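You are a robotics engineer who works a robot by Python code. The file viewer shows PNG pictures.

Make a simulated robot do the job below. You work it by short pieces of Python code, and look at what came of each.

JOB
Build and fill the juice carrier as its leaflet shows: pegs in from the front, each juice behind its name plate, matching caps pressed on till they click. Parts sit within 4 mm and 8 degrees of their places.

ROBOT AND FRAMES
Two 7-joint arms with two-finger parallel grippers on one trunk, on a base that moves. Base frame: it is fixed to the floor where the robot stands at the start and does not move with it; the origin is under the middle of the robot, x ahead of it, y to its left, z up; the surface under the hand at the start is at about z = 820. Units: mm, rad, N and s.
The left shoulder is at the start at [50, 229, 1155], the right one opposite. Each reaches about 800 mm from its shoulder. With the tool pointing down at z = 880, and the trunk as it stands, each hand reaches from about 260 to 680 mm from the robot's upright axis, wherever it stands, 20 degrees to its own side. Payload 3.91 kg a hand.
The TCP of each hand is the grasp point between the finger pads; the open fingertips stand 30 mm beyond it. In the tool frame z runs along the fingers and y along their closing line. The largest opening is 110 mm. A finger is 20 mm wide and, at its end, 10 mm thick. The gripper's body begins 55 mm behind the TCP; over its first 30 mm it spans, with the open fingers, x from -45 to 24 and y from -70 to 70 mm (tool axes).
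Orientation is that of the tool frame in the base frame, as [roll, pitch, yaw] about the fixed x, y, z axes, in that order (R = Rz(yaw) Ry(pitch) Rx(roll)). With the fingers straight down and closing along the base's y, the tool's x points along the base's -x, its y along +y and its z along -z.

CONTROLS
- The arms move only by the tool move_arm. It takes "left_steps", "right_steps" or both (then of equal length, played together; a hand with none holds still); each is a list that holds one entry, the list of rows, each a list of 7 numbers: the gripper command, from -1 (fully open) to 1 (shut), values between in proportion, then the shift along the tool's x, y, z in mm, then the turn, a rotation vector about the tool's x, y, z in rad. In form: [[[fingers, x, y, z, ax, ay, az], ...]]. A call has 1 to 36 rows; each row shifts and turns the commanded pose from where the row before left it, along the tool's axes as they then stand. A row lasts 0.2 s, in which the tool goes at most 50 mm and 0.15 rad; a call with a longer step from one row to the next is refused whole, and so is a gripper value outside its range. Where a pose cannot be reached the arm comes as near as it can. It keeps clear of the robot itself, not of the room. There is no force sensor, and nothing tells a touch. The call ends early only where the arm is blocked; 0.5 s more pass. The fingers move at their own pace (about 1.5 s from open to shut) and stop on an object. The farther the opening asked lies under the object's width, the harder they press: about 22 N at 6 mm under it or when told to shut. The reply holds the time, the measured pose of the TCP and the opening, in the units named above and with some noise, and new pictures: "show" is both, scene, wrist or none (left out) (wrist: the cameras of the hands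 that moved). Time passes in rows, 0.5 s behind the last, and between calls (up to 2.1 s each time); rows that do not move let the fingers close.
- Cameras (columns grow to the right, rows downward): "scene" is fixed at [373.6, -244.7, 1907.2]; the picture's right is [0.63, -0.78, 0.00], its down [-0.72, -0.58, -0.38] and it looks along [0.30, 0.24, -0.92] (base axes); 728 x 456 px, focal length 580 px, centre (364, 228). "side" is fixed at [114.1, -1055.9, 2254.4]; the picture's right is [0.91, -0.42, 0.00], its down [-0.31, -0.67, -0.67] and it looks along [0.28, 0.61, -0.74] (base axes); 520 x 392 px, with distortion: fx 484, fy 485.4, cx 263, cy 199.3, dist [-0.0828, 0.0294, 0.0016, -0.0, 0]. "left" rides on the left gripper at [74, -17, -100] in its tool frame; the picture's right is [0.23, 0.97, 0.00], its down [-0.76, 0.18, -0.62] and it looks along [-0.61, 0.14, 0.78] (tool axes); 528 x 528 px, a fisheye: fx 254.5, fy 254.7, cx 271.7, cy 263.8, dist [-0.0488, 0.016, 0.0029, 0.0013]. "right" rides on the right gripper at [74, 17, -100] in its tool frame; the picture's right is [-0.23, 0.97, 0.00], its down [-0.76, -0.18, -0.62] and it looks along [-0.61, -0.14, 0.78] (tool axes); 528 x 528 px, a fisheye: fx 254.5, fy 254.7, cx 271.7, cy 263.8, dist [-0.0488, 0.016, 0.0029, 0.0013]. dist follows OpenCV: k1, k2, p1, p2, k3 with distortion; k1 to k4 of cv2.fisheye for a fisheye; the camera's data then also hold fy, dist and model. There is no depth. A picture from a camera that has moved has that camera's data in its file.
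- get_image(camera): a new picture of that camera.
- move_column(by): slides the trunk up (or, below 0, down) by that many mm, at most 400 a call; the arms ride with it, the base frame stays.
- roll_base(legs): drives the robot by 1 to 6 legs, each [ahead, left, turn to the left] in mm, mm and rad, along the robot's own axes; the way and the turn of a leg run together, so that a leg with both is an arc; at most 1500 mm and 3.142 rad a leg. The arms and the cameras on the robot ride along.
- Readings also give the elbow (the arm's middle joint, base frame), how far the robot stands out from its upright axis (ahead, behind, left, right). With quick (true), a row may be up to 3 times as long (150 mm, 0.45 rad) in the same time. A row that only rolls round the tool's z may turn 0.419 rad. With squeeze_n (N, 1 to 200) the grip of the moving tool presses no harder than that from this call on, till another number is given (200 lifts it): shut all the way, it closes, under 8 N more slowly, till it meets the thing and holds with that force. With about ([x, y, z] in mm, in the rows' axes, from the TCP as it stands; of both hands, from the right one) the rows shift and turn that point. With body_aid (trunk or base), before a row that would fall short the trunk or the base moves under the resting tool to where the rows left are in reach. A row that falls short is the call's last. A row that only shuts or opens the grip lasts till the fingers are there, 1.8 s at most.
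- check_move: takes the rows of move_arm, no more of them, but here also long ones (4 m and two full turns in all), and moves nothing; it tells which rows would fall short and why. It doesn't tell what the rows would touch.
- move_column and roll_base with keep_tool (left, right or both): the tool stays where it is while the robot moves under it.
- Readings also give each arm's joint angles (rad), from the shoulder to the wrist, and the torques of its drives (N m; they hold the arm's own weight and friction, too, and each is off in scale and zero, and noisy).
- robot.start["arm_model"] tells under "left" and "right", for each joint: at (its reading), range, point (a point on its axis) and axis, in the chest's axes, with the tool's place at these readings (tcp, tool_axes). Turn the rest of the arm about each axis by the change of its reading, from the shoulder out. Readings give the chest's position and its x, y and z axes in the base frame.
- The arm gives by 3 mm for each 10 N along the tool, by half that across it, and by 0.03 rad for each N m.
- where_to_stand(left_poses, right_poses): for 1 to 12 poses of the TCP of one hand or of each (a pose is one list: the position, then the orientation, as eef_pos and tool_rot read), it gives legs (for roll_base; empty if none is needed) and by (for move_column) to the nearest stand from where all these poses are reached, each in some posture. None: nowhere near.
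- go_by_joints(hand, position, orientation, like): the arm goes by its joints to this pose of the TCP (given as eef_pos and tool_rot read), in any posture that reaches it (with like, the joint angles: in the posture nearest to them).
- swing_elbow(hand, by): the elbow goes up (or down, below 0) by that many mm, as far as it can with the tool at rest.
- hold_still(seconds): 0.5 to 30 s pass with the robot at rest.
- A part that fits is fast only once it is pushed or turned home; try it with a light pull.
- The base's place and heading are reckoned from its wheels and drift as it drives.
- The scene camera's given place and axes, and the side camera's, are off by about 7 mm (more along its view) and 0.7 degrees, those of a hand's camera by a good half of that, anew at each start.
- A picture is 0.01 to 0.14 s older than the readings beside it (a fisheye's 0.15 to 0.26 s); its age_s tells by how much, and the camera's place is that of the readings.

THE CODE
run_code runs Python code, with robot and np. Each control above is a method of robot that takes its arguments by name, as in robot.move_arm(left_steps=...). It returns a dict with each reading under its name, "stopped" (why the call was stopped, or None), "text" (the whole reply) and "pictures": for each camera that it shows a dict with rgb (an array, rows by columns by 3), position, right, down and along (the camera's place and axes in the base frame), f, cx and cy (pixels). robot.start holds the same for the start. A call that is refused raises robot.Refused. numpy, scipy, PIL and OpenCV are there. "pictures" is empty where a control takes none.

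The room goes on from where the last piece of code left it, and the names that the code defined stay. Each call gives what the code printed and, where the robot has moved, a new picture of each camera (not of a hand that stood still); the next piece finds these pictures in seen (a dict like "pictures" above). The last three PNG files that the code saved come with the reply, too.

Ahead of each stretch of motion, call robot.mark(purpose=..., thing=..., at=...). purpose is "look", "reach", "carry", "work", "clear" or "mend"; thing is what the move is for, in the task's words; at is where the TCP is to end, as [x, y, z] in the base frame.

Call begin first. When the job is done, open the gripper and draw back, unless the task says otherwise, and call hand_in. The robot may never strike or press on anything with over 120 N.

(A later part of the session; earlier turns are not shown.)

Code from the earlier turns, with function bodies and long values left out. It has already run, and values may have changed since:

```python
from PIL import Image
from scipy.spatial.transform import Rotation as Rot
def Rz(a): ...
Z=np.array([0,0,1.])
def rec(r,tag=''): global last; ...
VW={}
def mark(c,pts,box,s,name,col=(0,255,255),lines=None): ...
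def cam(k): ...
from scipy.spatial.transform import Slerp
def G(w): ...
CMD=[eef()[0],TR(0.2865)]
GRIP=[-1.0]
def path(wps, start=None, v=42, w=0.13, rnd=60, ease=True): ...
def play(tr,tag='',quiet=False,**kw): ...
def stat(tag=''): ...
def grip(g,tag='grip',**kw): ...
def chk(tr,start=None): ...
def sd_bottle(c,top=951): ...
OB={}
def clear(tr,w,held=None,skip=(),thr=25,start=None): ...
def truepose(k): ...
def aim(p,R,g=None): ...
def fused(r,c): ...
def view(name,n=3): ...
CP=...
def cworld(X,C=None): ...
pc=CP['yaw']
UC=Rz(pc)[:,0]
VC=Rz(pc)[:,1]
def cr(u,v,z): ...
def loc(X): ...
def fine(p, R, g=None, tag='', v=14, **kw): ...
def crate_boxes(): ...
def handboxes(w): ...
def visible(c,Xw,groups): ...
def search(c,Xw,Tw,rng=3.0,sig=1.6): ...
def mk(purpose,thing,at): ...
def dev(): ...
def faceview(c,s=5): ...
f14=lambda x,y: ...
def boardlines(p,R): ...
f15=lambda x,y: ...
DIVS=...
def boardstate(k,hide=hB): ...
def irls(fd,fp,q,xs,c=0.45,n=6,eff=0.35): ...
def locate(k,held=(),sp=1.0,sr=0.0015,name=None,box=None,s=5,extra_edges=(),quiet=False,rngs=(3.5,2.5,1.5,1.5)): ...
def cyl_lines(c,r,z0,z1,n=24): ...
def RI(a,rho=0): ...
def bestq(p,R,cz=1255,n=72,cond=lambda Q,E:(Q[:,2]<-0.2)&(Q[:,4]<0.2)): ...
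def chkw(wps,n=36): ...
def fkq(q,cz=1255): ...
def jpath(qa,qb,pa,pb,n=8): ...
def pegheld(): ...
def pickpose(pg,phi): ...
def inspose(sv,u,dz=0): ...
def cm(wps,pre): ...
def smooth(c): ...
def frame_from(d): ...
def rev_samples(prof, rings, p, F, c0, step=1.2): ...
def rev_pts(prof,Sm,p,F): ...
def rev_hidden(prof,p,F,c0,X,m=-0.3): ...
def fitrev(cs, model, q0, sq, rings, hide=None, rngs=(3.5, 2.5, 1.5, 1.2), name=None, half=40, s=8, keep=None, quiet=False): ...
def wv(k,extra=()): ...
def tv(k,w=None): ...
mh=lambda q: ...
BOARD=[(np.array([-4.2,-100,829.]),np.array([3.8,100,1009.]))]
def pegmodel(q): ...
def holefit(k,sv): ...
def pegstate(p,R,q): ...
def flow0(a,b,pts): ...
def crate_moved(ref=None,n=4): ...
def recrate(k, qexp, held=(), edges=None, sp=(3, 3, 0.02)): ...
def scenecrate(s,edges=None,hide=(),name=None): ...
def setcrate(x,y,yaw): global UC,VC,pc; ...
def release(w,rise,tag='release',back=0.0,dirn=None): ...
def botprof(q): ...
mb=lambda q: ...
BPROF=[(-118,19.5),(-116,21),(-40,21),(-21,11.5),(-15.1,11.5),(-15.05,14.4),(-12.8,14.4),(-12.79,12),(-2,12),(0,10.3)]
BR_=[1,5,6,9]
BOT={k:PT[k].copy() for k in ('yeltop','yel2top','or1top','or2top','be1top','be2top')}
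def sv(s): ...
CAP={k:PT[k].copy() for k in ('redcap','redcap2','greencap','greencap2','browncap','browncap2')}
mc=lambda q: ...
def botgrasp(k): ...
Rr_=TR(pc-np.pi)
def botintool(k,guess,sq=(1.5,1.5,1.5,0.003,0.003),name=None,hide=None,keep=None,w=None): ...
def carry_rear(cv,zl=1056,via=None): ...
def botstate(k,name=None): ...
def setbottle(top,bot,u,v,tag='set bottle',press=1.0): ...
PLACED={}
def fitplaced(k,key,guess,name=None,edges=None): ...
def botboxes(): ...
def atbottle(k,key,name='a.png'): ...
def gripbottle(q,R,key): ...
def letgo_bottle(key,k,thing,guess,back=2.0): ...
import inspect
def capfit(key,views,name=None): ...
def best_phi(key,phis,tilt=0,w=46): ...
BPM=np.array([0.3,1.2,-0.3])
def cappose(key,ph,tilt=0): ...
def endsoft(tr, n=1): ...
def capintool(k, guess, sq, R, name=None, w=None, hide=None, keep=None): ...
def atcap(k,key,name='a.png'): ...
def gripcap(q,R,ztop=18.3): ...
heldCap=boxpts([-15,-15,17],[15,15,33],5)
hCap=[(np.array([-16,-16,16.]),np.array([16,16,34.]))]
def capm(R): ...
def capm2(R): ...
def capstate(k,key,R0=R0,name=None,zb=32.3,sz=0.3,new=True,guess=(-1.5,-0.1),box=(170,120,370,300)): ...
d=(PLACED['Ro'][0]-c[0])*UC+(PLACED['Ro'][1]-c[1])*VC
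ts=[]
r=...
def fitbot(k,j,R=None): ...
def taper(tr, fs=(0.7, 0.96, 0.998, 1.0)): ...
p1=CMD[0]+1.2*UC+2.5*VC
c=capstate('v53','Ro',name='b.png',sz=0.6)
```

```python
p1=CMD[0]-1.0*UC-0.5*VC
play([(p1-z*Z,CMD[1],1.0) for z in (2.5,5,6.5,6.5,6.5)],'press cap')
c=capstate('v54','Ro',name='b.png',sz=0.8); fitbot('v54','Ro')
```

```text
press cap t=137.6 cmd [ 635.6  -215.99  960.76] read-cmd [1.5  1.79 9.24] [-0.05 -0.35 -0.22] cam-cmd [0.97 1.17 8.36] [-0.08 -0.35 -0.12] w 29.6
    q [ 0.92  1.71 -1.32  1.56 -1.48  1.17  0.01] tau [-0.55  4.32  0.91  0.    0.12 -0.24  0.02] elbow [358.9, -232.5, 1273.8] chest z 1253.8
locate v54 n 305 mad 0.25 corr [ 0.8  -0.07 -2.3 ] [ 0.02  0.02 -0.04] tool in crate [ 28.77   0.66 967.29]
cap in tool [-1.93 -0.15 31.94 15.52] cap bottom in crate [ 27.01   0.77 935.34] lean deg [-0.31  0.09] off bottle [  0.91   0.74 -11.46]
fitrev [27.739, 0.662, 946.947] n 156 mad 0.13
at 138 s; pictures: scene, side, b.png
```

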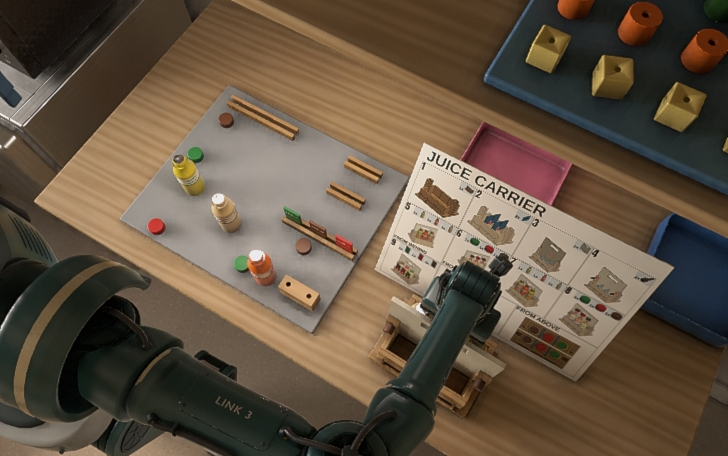

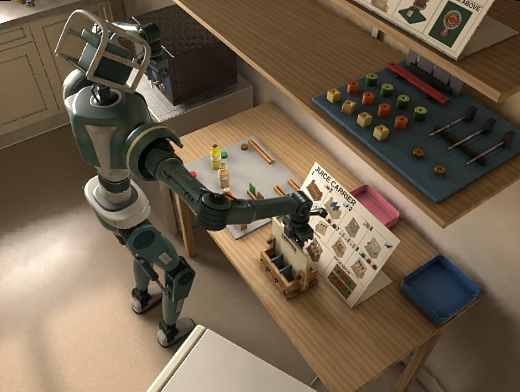

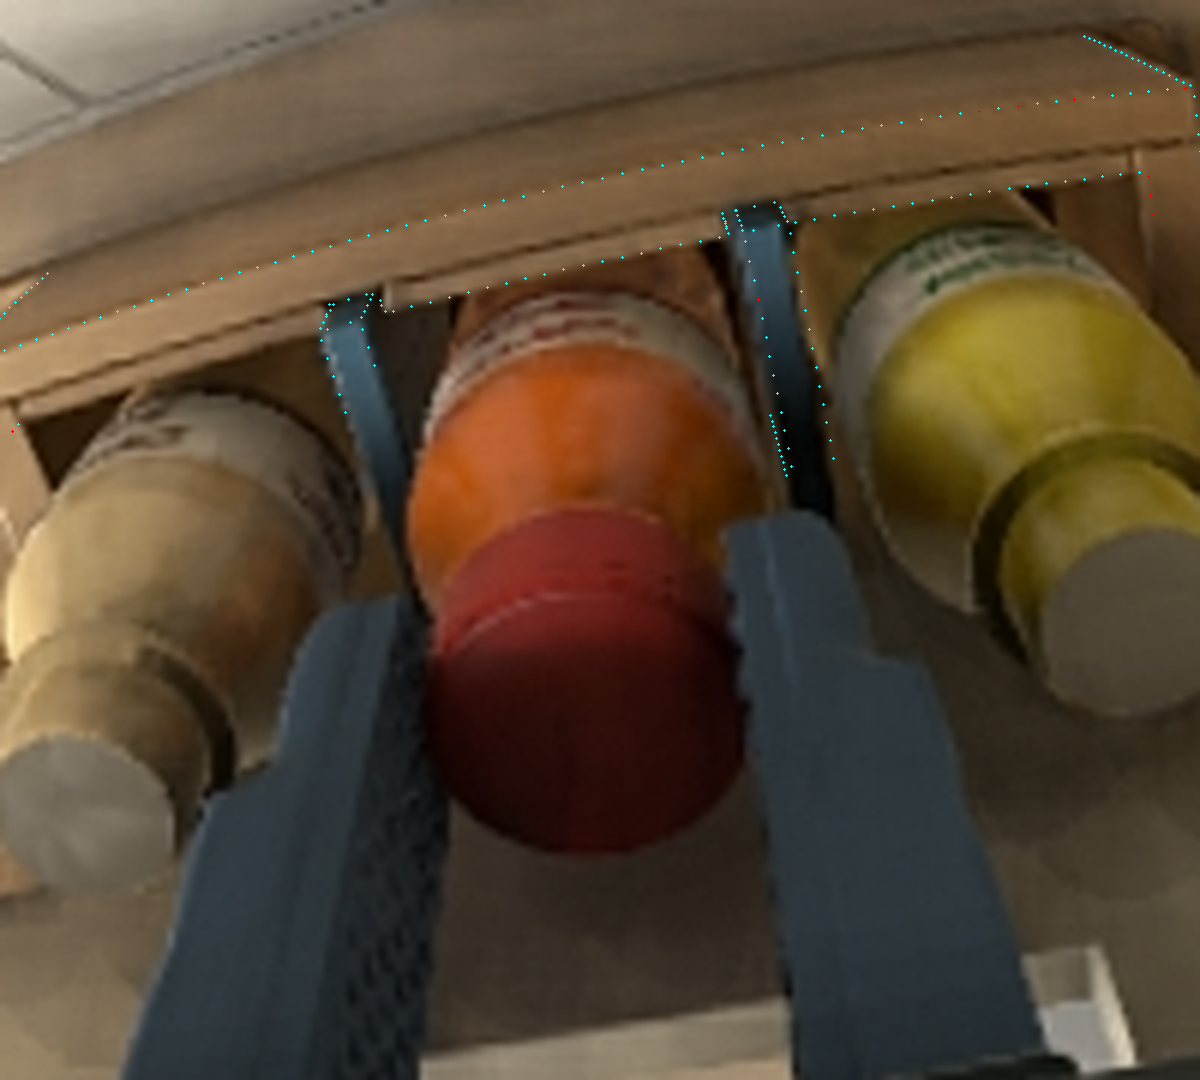

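```python
p1=CMD[0].copy()
play([(p1-z*Z,CMD[1],1.0) for z in (2.5,4.5,4.5,4.5)],'press cap')
c=capstate('v55','Ro',name='b.png',sz=1.5); fitbot('v55','Ro')
```

```text
press cap t=138.5 cmd [ 635.6  -215.99  956.26] read-cmd [ 1.9   1.99 11.34] [-0.21 -0.49 -0.39] cam-cmd [ 1.98  1.94 11.28] [-0.23 -0.62 -0.3 ] w 29.6
    q [ 0.92  1.71 -1.32  1.56 -1.48  1.16  0.02] tau [-2.53  2.44 -0.3   0.38  0.25 -0.25 -0.05] elbow [362.5, -231.6, 1271.1] chest z 1253.7
locate v55 n 310 mad 0.27 corr [ 0.58 -0.32 -2.12] [ 0.02  0.02 -0.04] tool in crate [ 29.18   0.8  965.45]
cap in tool [-2.27 -0.23 30.58 15.52] cap bottom in crate [ 27.19   0.91 934.85] lean deg [-0.53  0.25] off bottle [  1.09   0.88 -11.95]
fitrev [27.931, 0.652, 946.866] n 141 mad 0.13
at 139 s; pictures: scene, side, b.png
```

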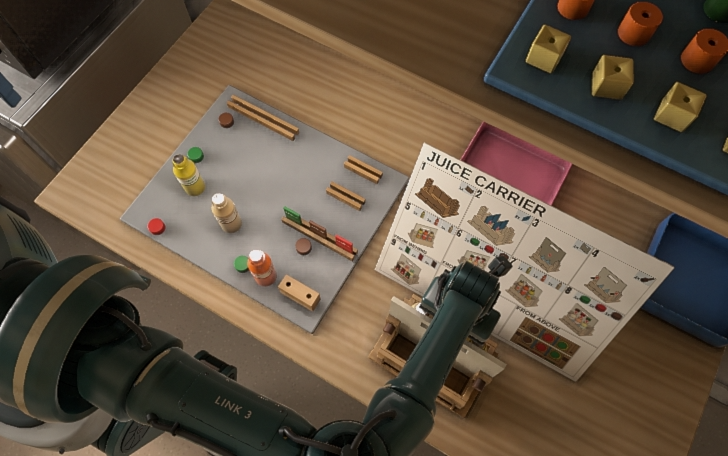

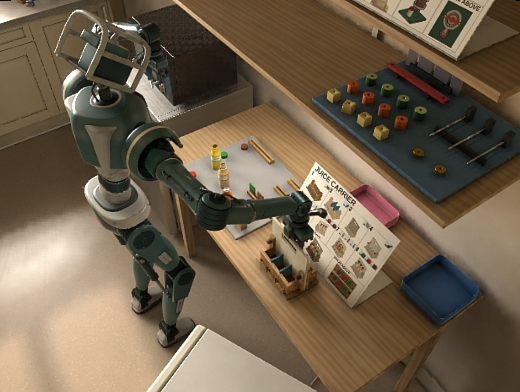

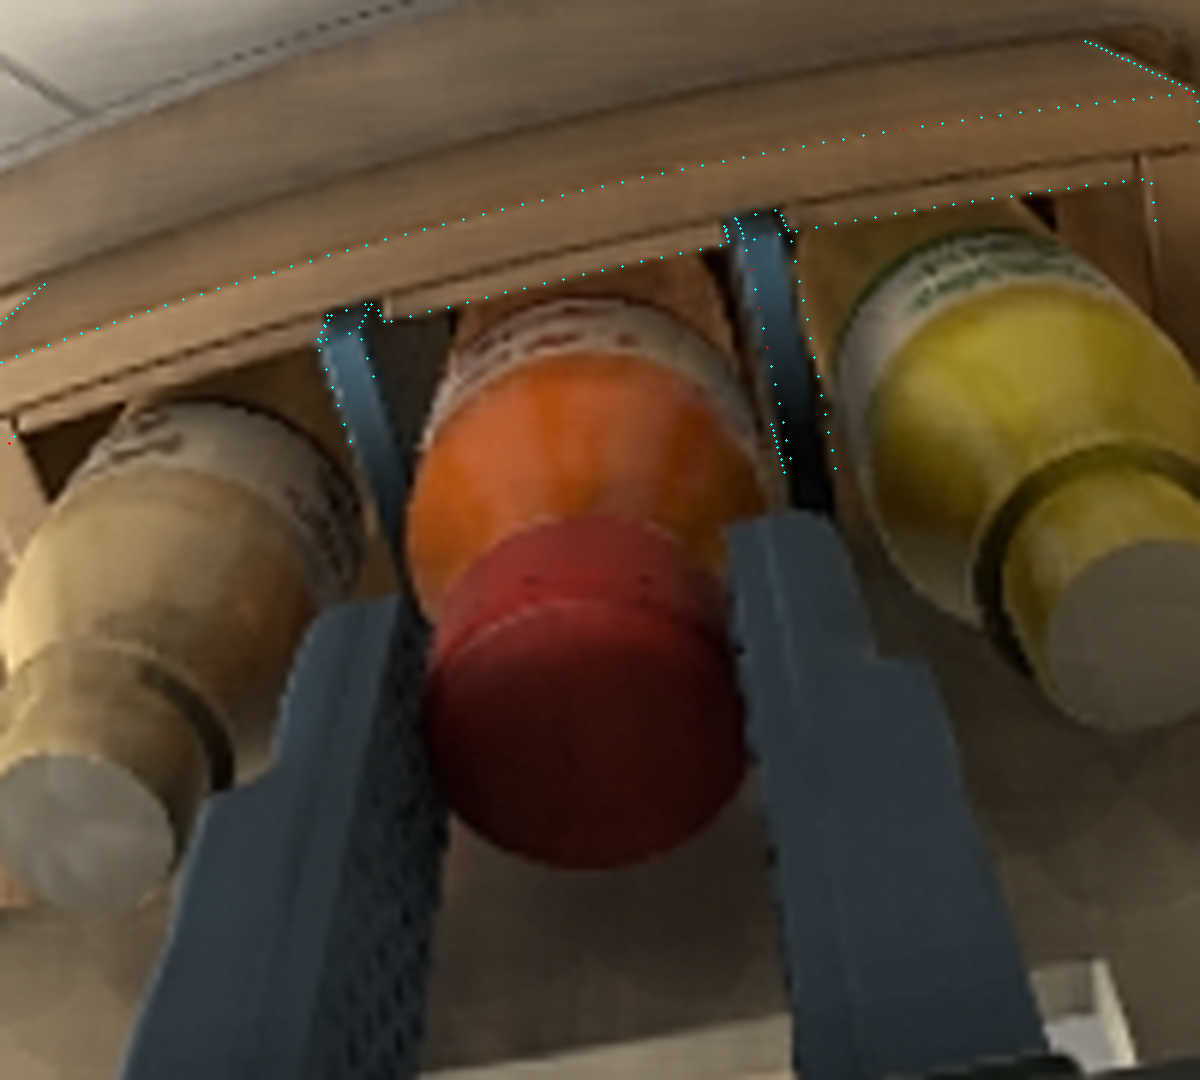

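```python
p1=CMD[0].copy()
play([(p1+z*Z,CMD[1],1.0) for z in (7,13,16.3,16.9,17,17)],'pull')
c=capstate('v56','Ro',name='b.png',sz=1.5)
def fitbot(k,j,dz=0,sz=0.3,name=None):
    hide=[(BPROF,cworld(x),np.eye(3)) for i,x in PLACED.items() if i!=j]
    fr=(np.array([CP['x'],CP['y'],0]),Rz(CP['yaw']))
    return fitrev([wv(k,[(fr,crate_boxes()+DIVS+BOARD,0.5),(VW[k]['tool'],[(np.array([-17,-14,16.]),np.array([14.5,14,33.]))],0)])],lambda q:(BPROF,cworld(q),np.eye(3)),np.r_[PLACED[j][:2],946.8+dz],[2,2,sz],BR_,hide=hide,name=name,half=60,s=7)
ims=[mark(cam(k),[],(215,140,330,275),5,None) for k in ('v55','v56')]; Image.fromarray(np.hstack(ims)).save('a.png')
```

```text
pull t=139.8 cmd [ 635.6  -215.99  973.26] read-cmd [ 1.4   2.09 -1.36] [ 0.09  0.01 -0.16] cam-cmd [ 0.5   1.33 -2.5 ] [-0.04 -0.03 -0.11] w 29.6
    q [ 0.92  1.71 -1.31  1.57 -1.48  1.19  0.02] tau [ 4.9   8.67  5.82 -0.74  0.18 -0.05 -0.01] elbow [356.6, -228.9, 1273.8] chest z 1254.1
locate v56 n 317 mad 0.28 corr [ 0.48 -0.49 -1.98] [-0.01  0.04 -0.04] tool in crate [ 28.58   0.53 969.63]
cap in tool [-1.67 -0.23 31.71 15.5 ] cap bottom in crate [ 26.89   0.77 937.93] lean deg [ 0.04 -0.01] off bottle [ 0.79  0.74 -8.87]
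at 140 s; pictures: scene, right, side, b.png, a.png
```

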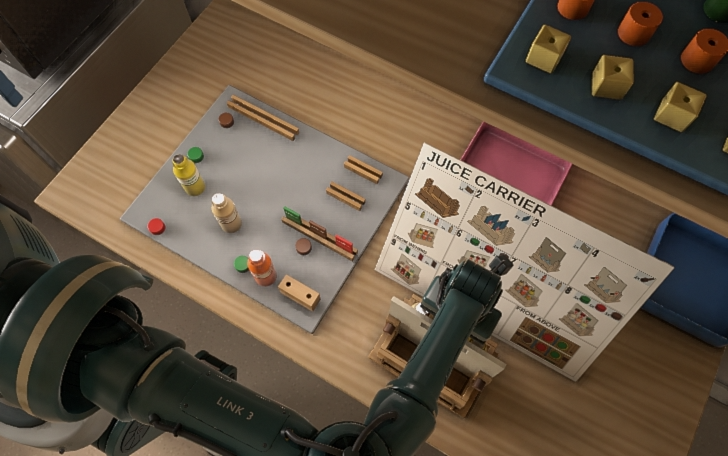

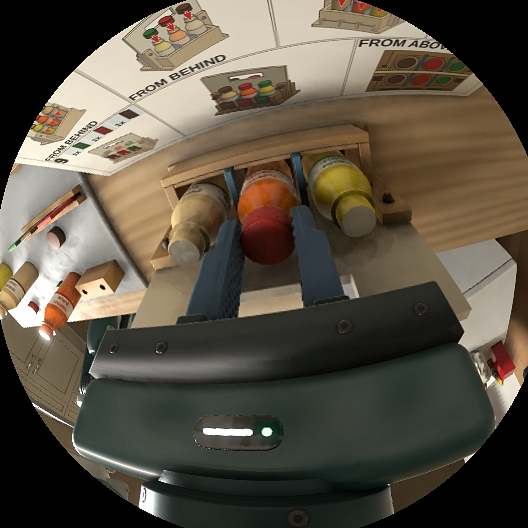

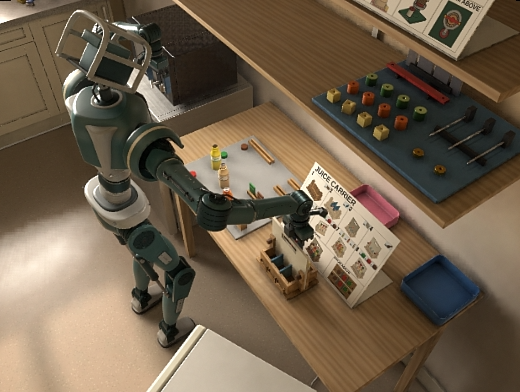

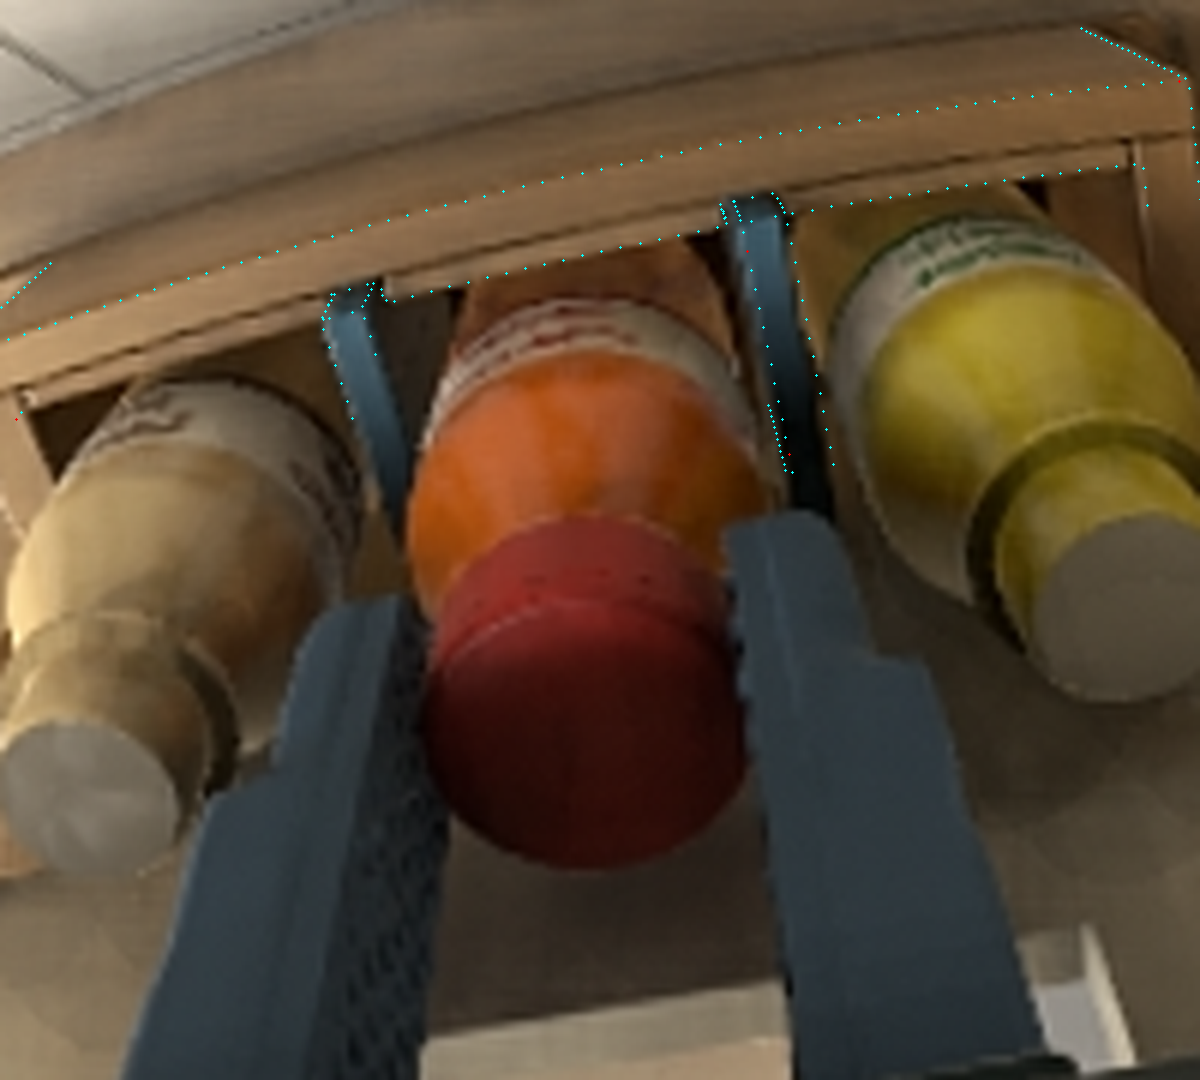

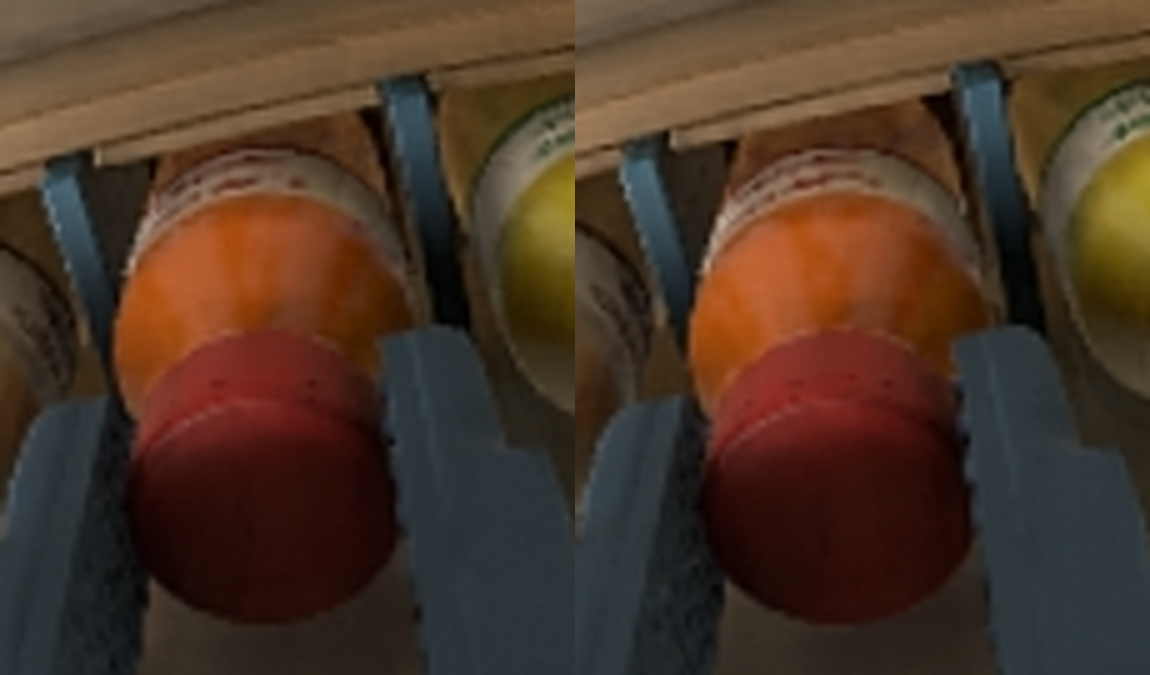

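```python
def setback_leave(key,thing,down,nextwps=None,nxt=None,at=None,w=44):
    p1=CMD[0]-down*Z
    mk('clear',thing,p1+40*Z)
    play([(CMD[0]-0.7*down*Z,CMD[1],1.0),(p1,CMD[1],1.0),(p1,CMD[1],G(w)),(p1+12*Z,CMD[1],G(w)),(p1+32*Z,CMD[1],G(w))],'let go',quiet=True)
    OB[key]=sd_bottle(cworld(PLACED[key]),953)
PLACED['Ro'][:2]=[27.6,0.7]
BP=BPM.copy()+[0.8,0.8,-0.3]
pg,Rg=cappose('browncap2',-0.12); pg+=[1.2,-1.0,0.6]
st=(CMD[0]+27*Z,CMD[1])
wps=[(cr(31,20,1006),Rr_,G(44)),(cr(34,150,1008),Rr_,G(44)),aim(pg+[2,-18,115],Rg,G(44)),aim(pg+45*Z,Rg),aim(pg,Rg)]
tr=taper(path(wps,start=st,rnd=40,v=40),(0.75,0.97,1.0)); clear(tr,44,thr=20,start=st); chk(tr,st)
```

```text
rows 14 near: {'fing/board': (14.8, 0), 'fing/plates': (15.7, 10), 'fing/table': (9.6, 13)}
check: every row is in reach
at 140 s; pictures: scene, side
```

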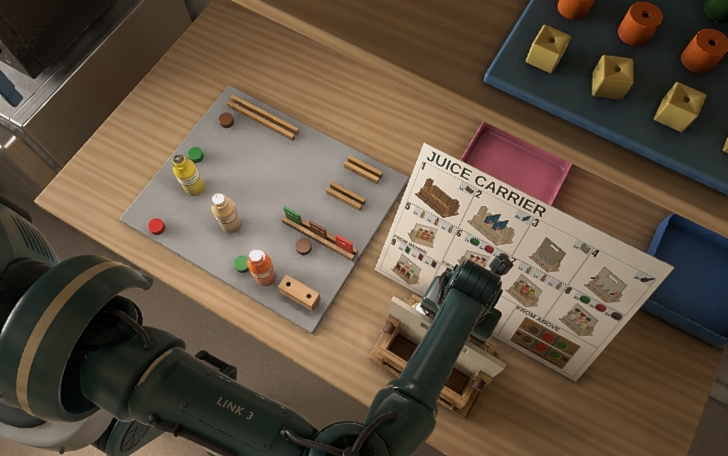

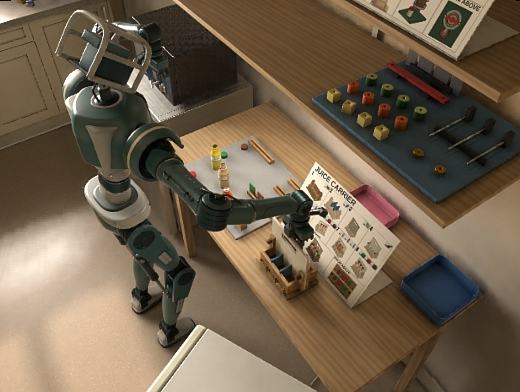

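```python
def capw(): return lambda q:([(0,q[3]),(q[4],q[3]),(q[5],q[6])],np.array(q[:3]),np.eye(3))
def capfit(key,views,name=None,quiet=False):
    hide=[(BPROF,BOT[j],np.eye(3)) for j in BOT if j in OB]
    return fitrev([wv(k) for k in views],capw(),np.r_[CAP[key][:2],831.3,15.5,13.6,15.1,14.4],[3,3,0.3,0.05,0.2,0.2,0.2],[0,2],hide=hide,name=name,half=30,s=10,quiet=quiet)
for k in ['v31','v49']: qq=capfit('browncap2',[k])
CAP['browncap2'][:2]=qq[:2]
BP=np.array([1.0,1.6,-0.5])
pg,Rg=cappose('browncap2',-0.12); pg+=[0,0,0.5]
setback_leave('Ro','red cap',5.0)
wps=[(cr(31,20,1006),Rr_,G(44)),(cr(34,150,1008),Rr_,G(44)),aim(pg+[2,-18,115],Rg,G(44)),aim(pg+45*Z,Rg),aim(pg,Rg)]
mk('reach','brown cap',pg)
play(taper(path(wps,rnd=40,v=40)),'to brown cap')
def atcap(k,key,name='a.png'):
    view(k); p,R=truepose(k); e=R.T@(np.r_[CAP[key][:2],831.3]-p); print('expected',e)
    q=fitrev([tv(k)],capm2(R),np.r_[e,15.5,13.6,15.1,14.4],[2,2,0.7,0.05,0.2,0.2,0.2],[0,2],name=name,half=50,s=9); print('cap world',p+R@q[:3]); return q,R
q,R=atcap('v57','browncap2')
```

```text
fitrev [610.358, 103.645, 830.993, 15.427, 13.6, 14.719, 14.617] n 140 mad 0.23
fitrev [610.172, 102.689, 831.047, 15.454, 13.6, 14.824, 14.461] n 141 mad 0.24
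to brown cap t=144.6 cmd [609.17 101.09 864.4 ] read-cmd [ 0.93  0.71 -0.7 ] [0.26 0.18 0.06] cam-cmd [ 0.78  1.98 -1.03] [0.24 0.08 0.01] w 44.0
    q [ 0.9   1.09 -1.43  1.92 -2.02  1.25  1.13] tau [9.33 3.63 5.01 2.3  0.11 0.07 0.04] elbow [481.4, -148.4, 1155.0] chest z 1253.4
expected [ 0.35  0.11 32.07]
fitrev [0.93, 0.291, 31.375, 15.505, 13.6, 15.102, 14.84] n 140 mad 0.18
cap world [610.76 102.53 831.99]
at 145 s; pictures: scene, right, side, a.png
```

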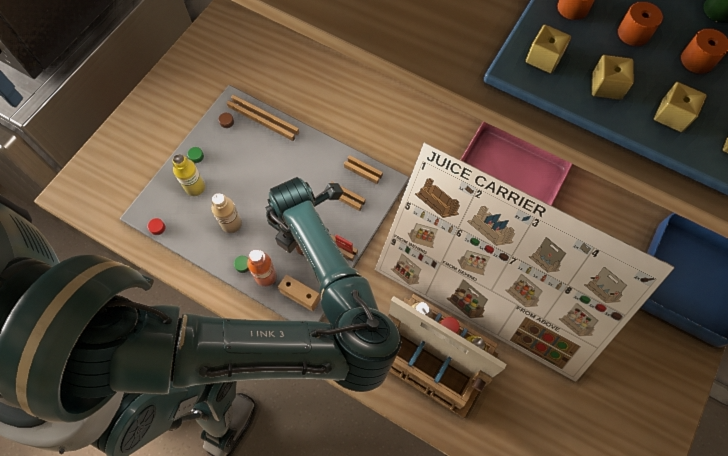

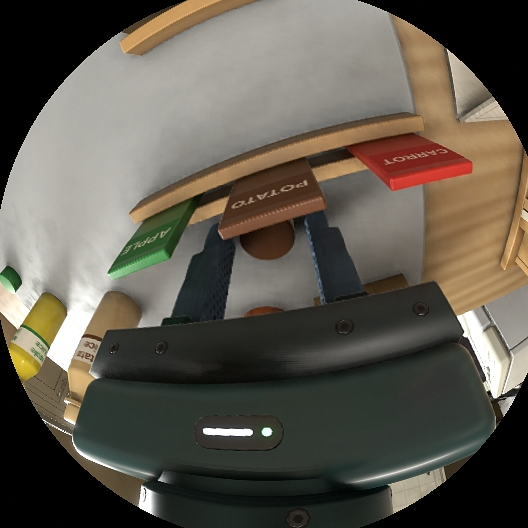

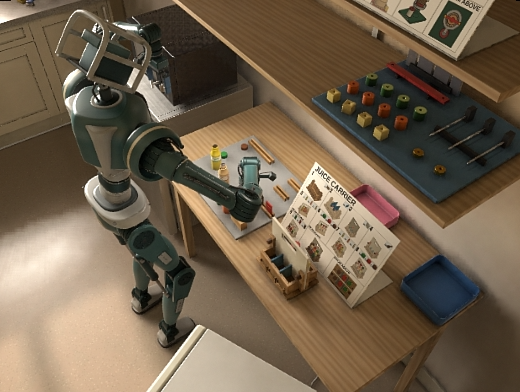

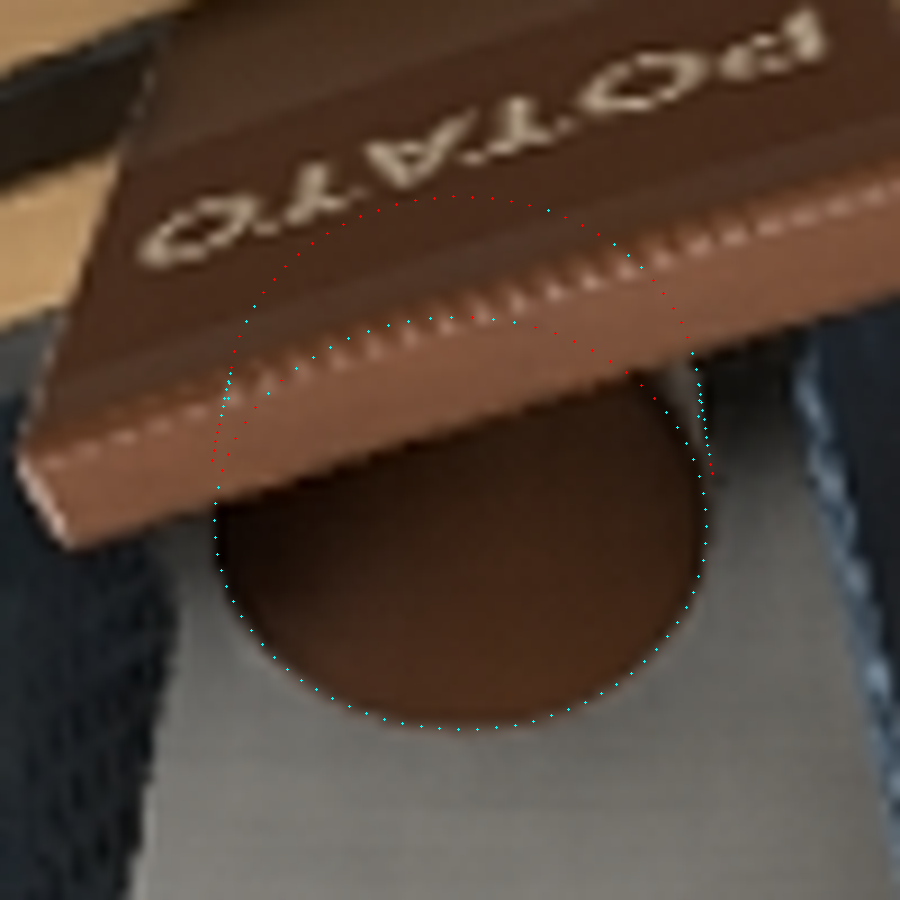

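```python
grip(1.0,'grip cap')
def carrycap_rear(key,first,R1=None,h=5.0,zb=31.4):
    B=PLACED[key]; R1=Rr_ if R1 is None else R1
    e=-R1@np.array([0,0,zb])
    wps=first+[(cr(42,135,1004-zb)+e,R1),aim(cr(B[0]+4,B[1]+15,1000-zb)+e,R1),aim(cr(B[0],B[1],946.8+h)+e,R1)]
    return taper(path(wps,rnd=45,v=38))
BP=np.array([1.0,0.3,-2.6]); PLACED['Rb'][:2]=[27.3,54.3]
tr=carrycap_rear('Rb',[(CMD[0]+60*Z,CMD[1]),(CMD[0]+[2,-12,130],Rg)]); clear(tr,30,held=heldCap,thr=15); chk(tr)
mk('carry','brown cap',cr(27.3,54.3,967)); play(tr,'carry brown cap')
def capstate(k,key,R0=R0,name=None,zb=31.4,sz=0.3,new=True,guess=(0,-0.1),box=(170,120,370,300)):
    if new: view(k)
    p,R=locate(k,hCap,extra_edges=DIVS+BOARD,name=name,box=box,s=5)
    q=fitrev([tv(k)],capm2(R0),list(guess)+[zb,15.5,13.4,15.1,14.6],[1.5,0.5,sz,0.08,0.3,0.3,0.3],[0],quiet=True)
    c=loc(p+R@q[:3]); ax=Rz(pc).T@R@R0.T@Z
    print('cap in tool',q[:4],'cap bottom in crate',c,'lean deg',np.degrees(ax[:2]),'off bottle',c-np.r_[PLACED[key][:2],946.8]); return c
c=capstate('v58','Rb',name='b.png'); qb=fitbot('v58','Rb')
```

```text
grip cap t=145.4 cmd [609.17 101.09 864.4 ] read-cmd [ 0.93  0.81 -0.6 ] [0.26 0.18 0.06] cam-cmd [ 0.69  2.08 -1.04] [ 0.23  0.08 -0.01] w 29.6
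    q [ 0.9   1.09 -1.43  1.92 -2.02  1.25  1.13] tau [ 9.56  3.84  4.94  2.22  0.19 -0.01 -0.01] elbow [481.4, -148.4, 1155.0] chest z 1253.4
rows 15 near: {'held/plates': (14.4, 1), 'held/board': (7.3, 14), 'fing/board': (12.3, 14), 'held/Rb': (3.8, 14), 'fing/Rb': (6.8, 14), 'fing/Ro': (14.7, 13)}
check: every row is in reach
carry brown cap t=148.5 cmd [ 628.2 -161.6  985.8] read-cmd [ 1.8  2.4 -0.5] [-0.09 -0.01  0.01] cam-cmd [ 1.08  1.   -1.02] [-0.02 -0.09  0.09] w 29.6
    q [ 0.95  1.72 -1.28  1.76 -1.54  1.23  0.21] tau [ 4.22  6.59  5.67 -0.45  0.15  0.06  0.03] elbow [354.3, -235.4, 1274.6] chest z 1253.4
locate v58 n 329 mad 0.23 corr [-0.17 -0.31 -1.54] [ 0.01  0.05 -0.03] tool in crate [ 27.2   55.75 983.41]
cap in tool [ 0.45 -0.07 31.4  15.51] cap bottom in crate [ 27.63  55.8  952.01] lean deg [0.03 0.03] off bottle [0.33 1.5  5.21]
fitrev [27.53, 54.439, 947.096] n 201 mad 0.20
at 149 s; pictures: scene, right, side, b.png
```

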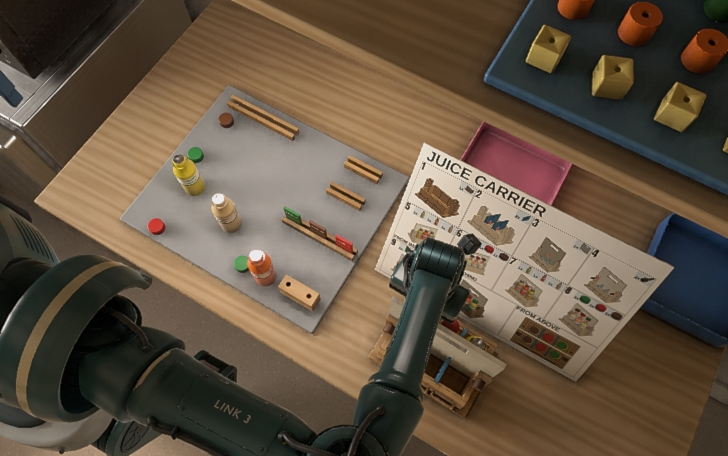

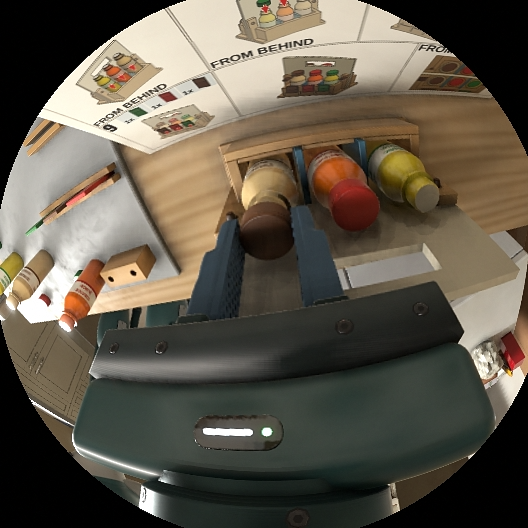

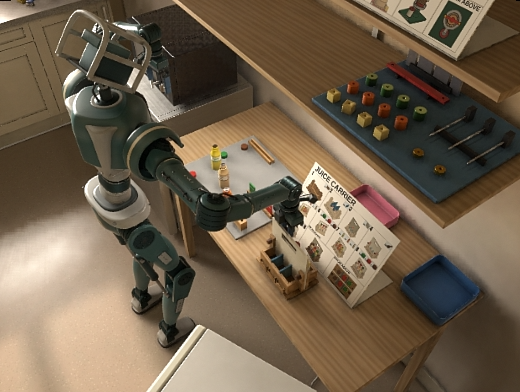

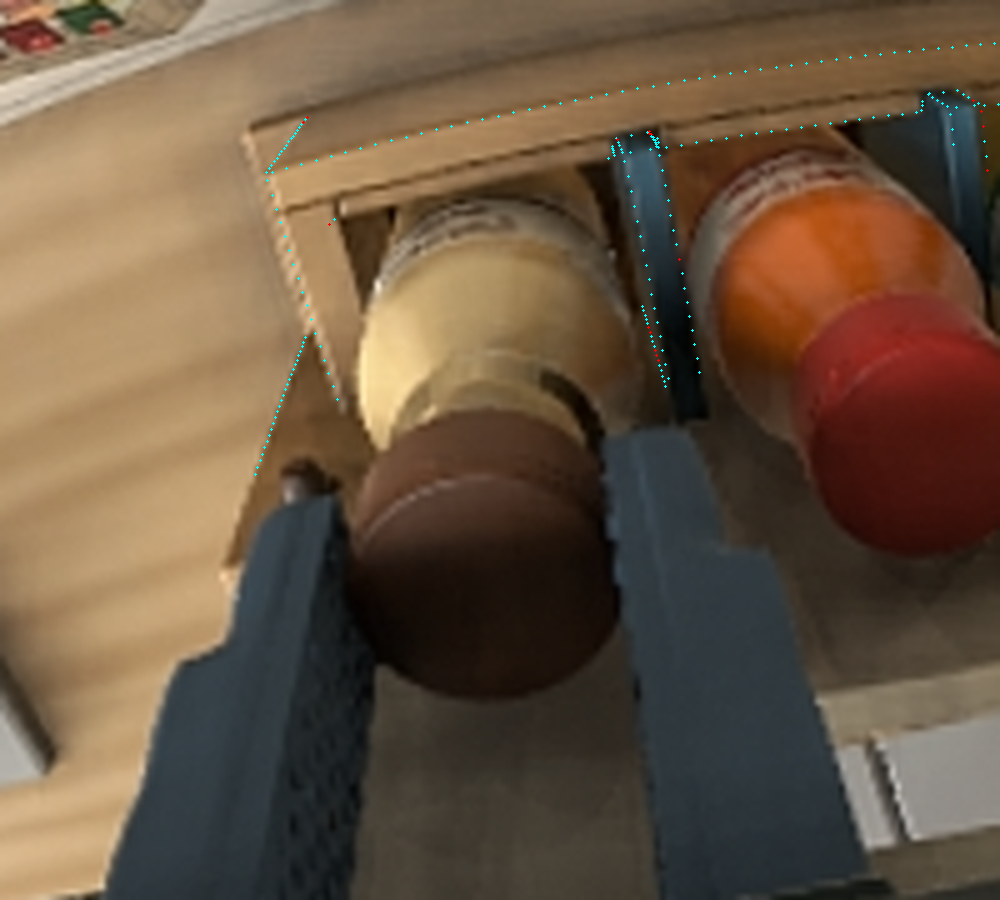

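```python
def presscap(c,b,thing,over=10.8,late=(0,0)):
    d=(b[0]-c[0])*UC+(b[1]-c[1])*VC; p1=CMD[0]+d; h=c[2]-946.8; l=late[0]*UC+late[1]*VC
    mk('work',thing,p1-(h+10.5)*Z)
    zs=[(max(h-3,0.5),0),(h+1.5,0),(h+7,0.3),(h+12,1),(h+10.5+0.65*over,1),(h+10.5+over,1),(h+10.5+over,1),(h+10.5+over,1)]
    play([(p1+l*f-z*Z,CMD[1],1.0) for z,f in zs],'press cap')
def pullcap(up=4.5):
    s=dev()[2]+1.0+up; p1=CMD[0].copy()
    play([(p1+f*s*Z,CMD[1],1.0) for f in (0.42,0.78,0.96,0.998,1)],'pull')
presscap(c,[27.4,54.3],'brown cap',late=(-0.3,-0.8))
c=capstate('v59','Rb',name='b.png',sz=1.0); qb=fitbot('v59','Rb')
```

```text
press cap t=150.2 cmd [ 627.95 -163.95  959.29] read-cmd [ 1.55  1.35 11.11] [-0.08 -0.59 -0.16] cam-cmd [1.72 1.84 9.74] [-0.06 -0.58 -0.11] w 29.6
    q [ 0.92  1.7  -1.31  1.73 -1.55  1.17  0.2 ] tau [-2.03  3.35 -0.29  0.    0.03 -0.16  0.04] elbow [360.7, -232.1, 1272.7] chest z 1254.1
locate v59 n 295 mad 0.25 corr [ 0.29 -0.15 -2.62] [0.02 0.04 0.01] tool in crate [ 28.01  53.36 966.87]
cap in tool [ 0.27 -0.05 31.36 15.51] cap bottom in crate [ 28.56  53.35 935.52] lean deg [-0.52  0.11] off bottle [  1.26  -0.95 -11.28]
fitrev [29.11, 53.27, 946.959] n 159 mad 0.13
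at 150 s; pictures: scene, right, side, b.png
```

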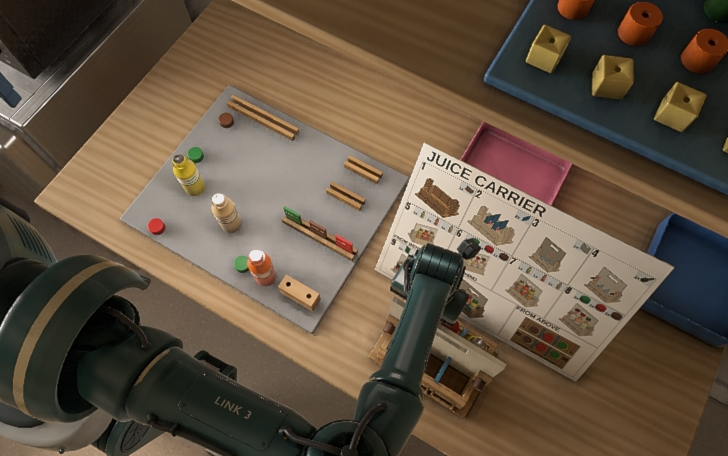

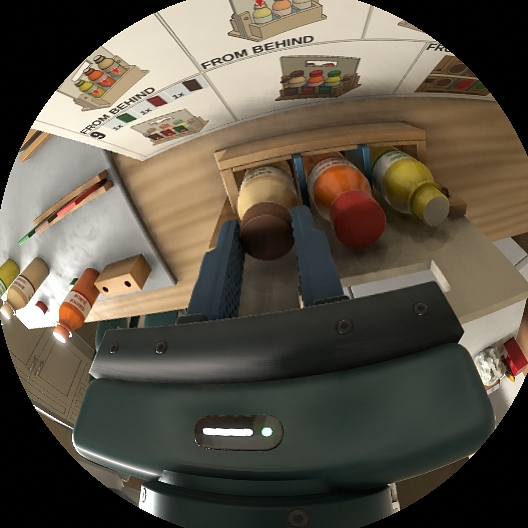

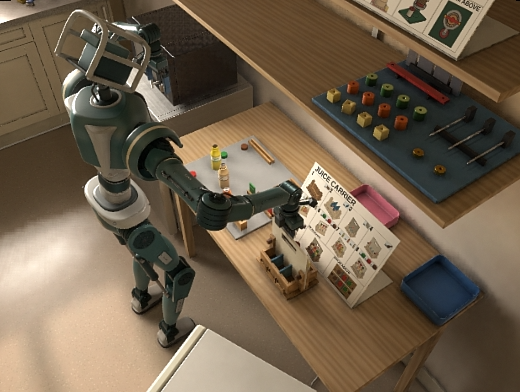

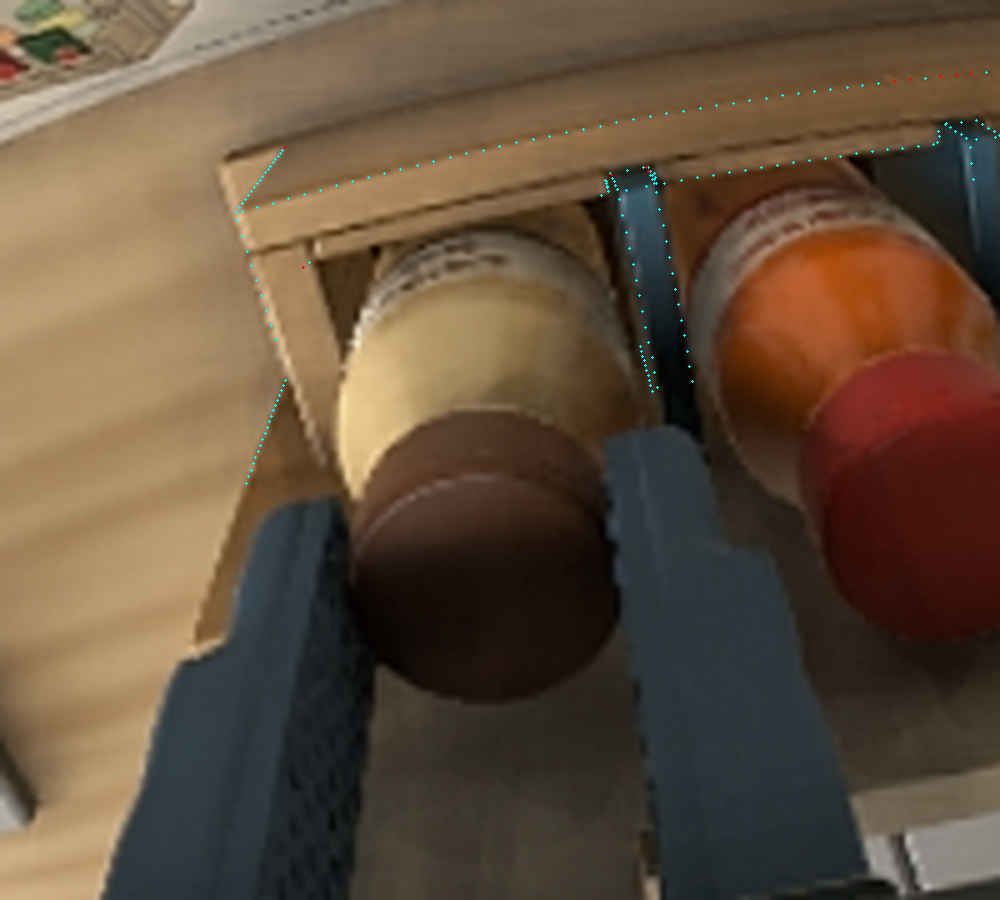

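```python
def pullcap(up=4.5,side=(0,0)):
    s=dev()[2]+1.0+up; p1=CMD[0].copy(); l=side[0]*UC+side[1]*VC
    play([(p1+f*s*Z+l*g,CMD[1],1.0) for f,g in ((0.42,0),(0.78,0.3),(0.96,0.95),(0.998,1),(1,1))],'pull')
pullcap(side=(-0.8,0))
c=capstate('v60','Rb',sz=1.0)
def cmp2(a,b): Image.fromarray(np.hstack([mark(cam(k),[],(205,135,335,275),5,None) for k in (a,b)])).save('a.png')
cmp2('v59','v60')
for k in ['v44','v40']: print(k,capfit('greencap2',[k],quiet=True).round(2))
for t in (0.12,0.2,0.28): best_phi('greencap2',np.arange(-0.2,1.3,0.2),t,44)
```

```text
pull t=151.3 cmd [ 627.16 -164.05  974.93] read-cmd [-0.06  1.65 -1.03] [ 0.04 -0.05  0.07] cam-cmd [ 1.1   2.64 -2.18] [-0.    0.04  0.12] w 29.6
    q [ 0.92  1.72 -1.29  1.75 -1.55  1.19  0.2 ] tau [ 5.32  8.08  5.96 -0.23  0.17  0.06  0.01] elbow [359.6, -231.7, 1269.2] chest z 1254.8
locate v60 n 306 mad 0.24 corr [ 0.48 -1.47 -2.9 ] [-0.02  0.02 -0.04] tool in crate [ 26.24  52.35 970.9 ]
cap in tool [ 0.27 -0.06 31.37 15.51] cap bottom in crate [ 26.5   52.4  939.53] lean deg [0.02 0.02] off bottle [-0.8  -1.9  -7.27]
v44 [620.06 414.12 831.24  15.47  13.6   14.93  14.52]
v40 [620.04 413.64 831.28  15.49  13.6   14.93  14.49]
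greencap2 0.12 ['-0.20:body/yeltop 1', '0.00:body/yeltop 6', '0.20:body/yeltop 10', '0.40:body/yeltop 13', '0.60:body/yeltop 15', '0.80:body/yeltop 13', '1.00:body/yeltop 9', '1.20:body/yeltop 6']
greencap2 0.2 ['-0.20:body/yeltop 8', '0.00:body/yeltop 12', '0.20:body/yeltop 17', '0.40:body/yeltop 21', '0.60:body/yeltop 22', '0.80:body/yeltop 21', '1.00:body/yeltop 17', '1.20:body/yeltop 11']
greencap2 0.28 ['-0.20:body/yeltop 13', '0.00:body/yeltop 19', '0.20:body/yeltop 25', '0.40:body/yeltop 29', '0.60:body/yeltop 30', '0.80:body/yeltop 28', '1.00:body/yeltop 24', '1.20:body/yeltop 18']
at 151 s; pictures: scene, right, side, a.png
```

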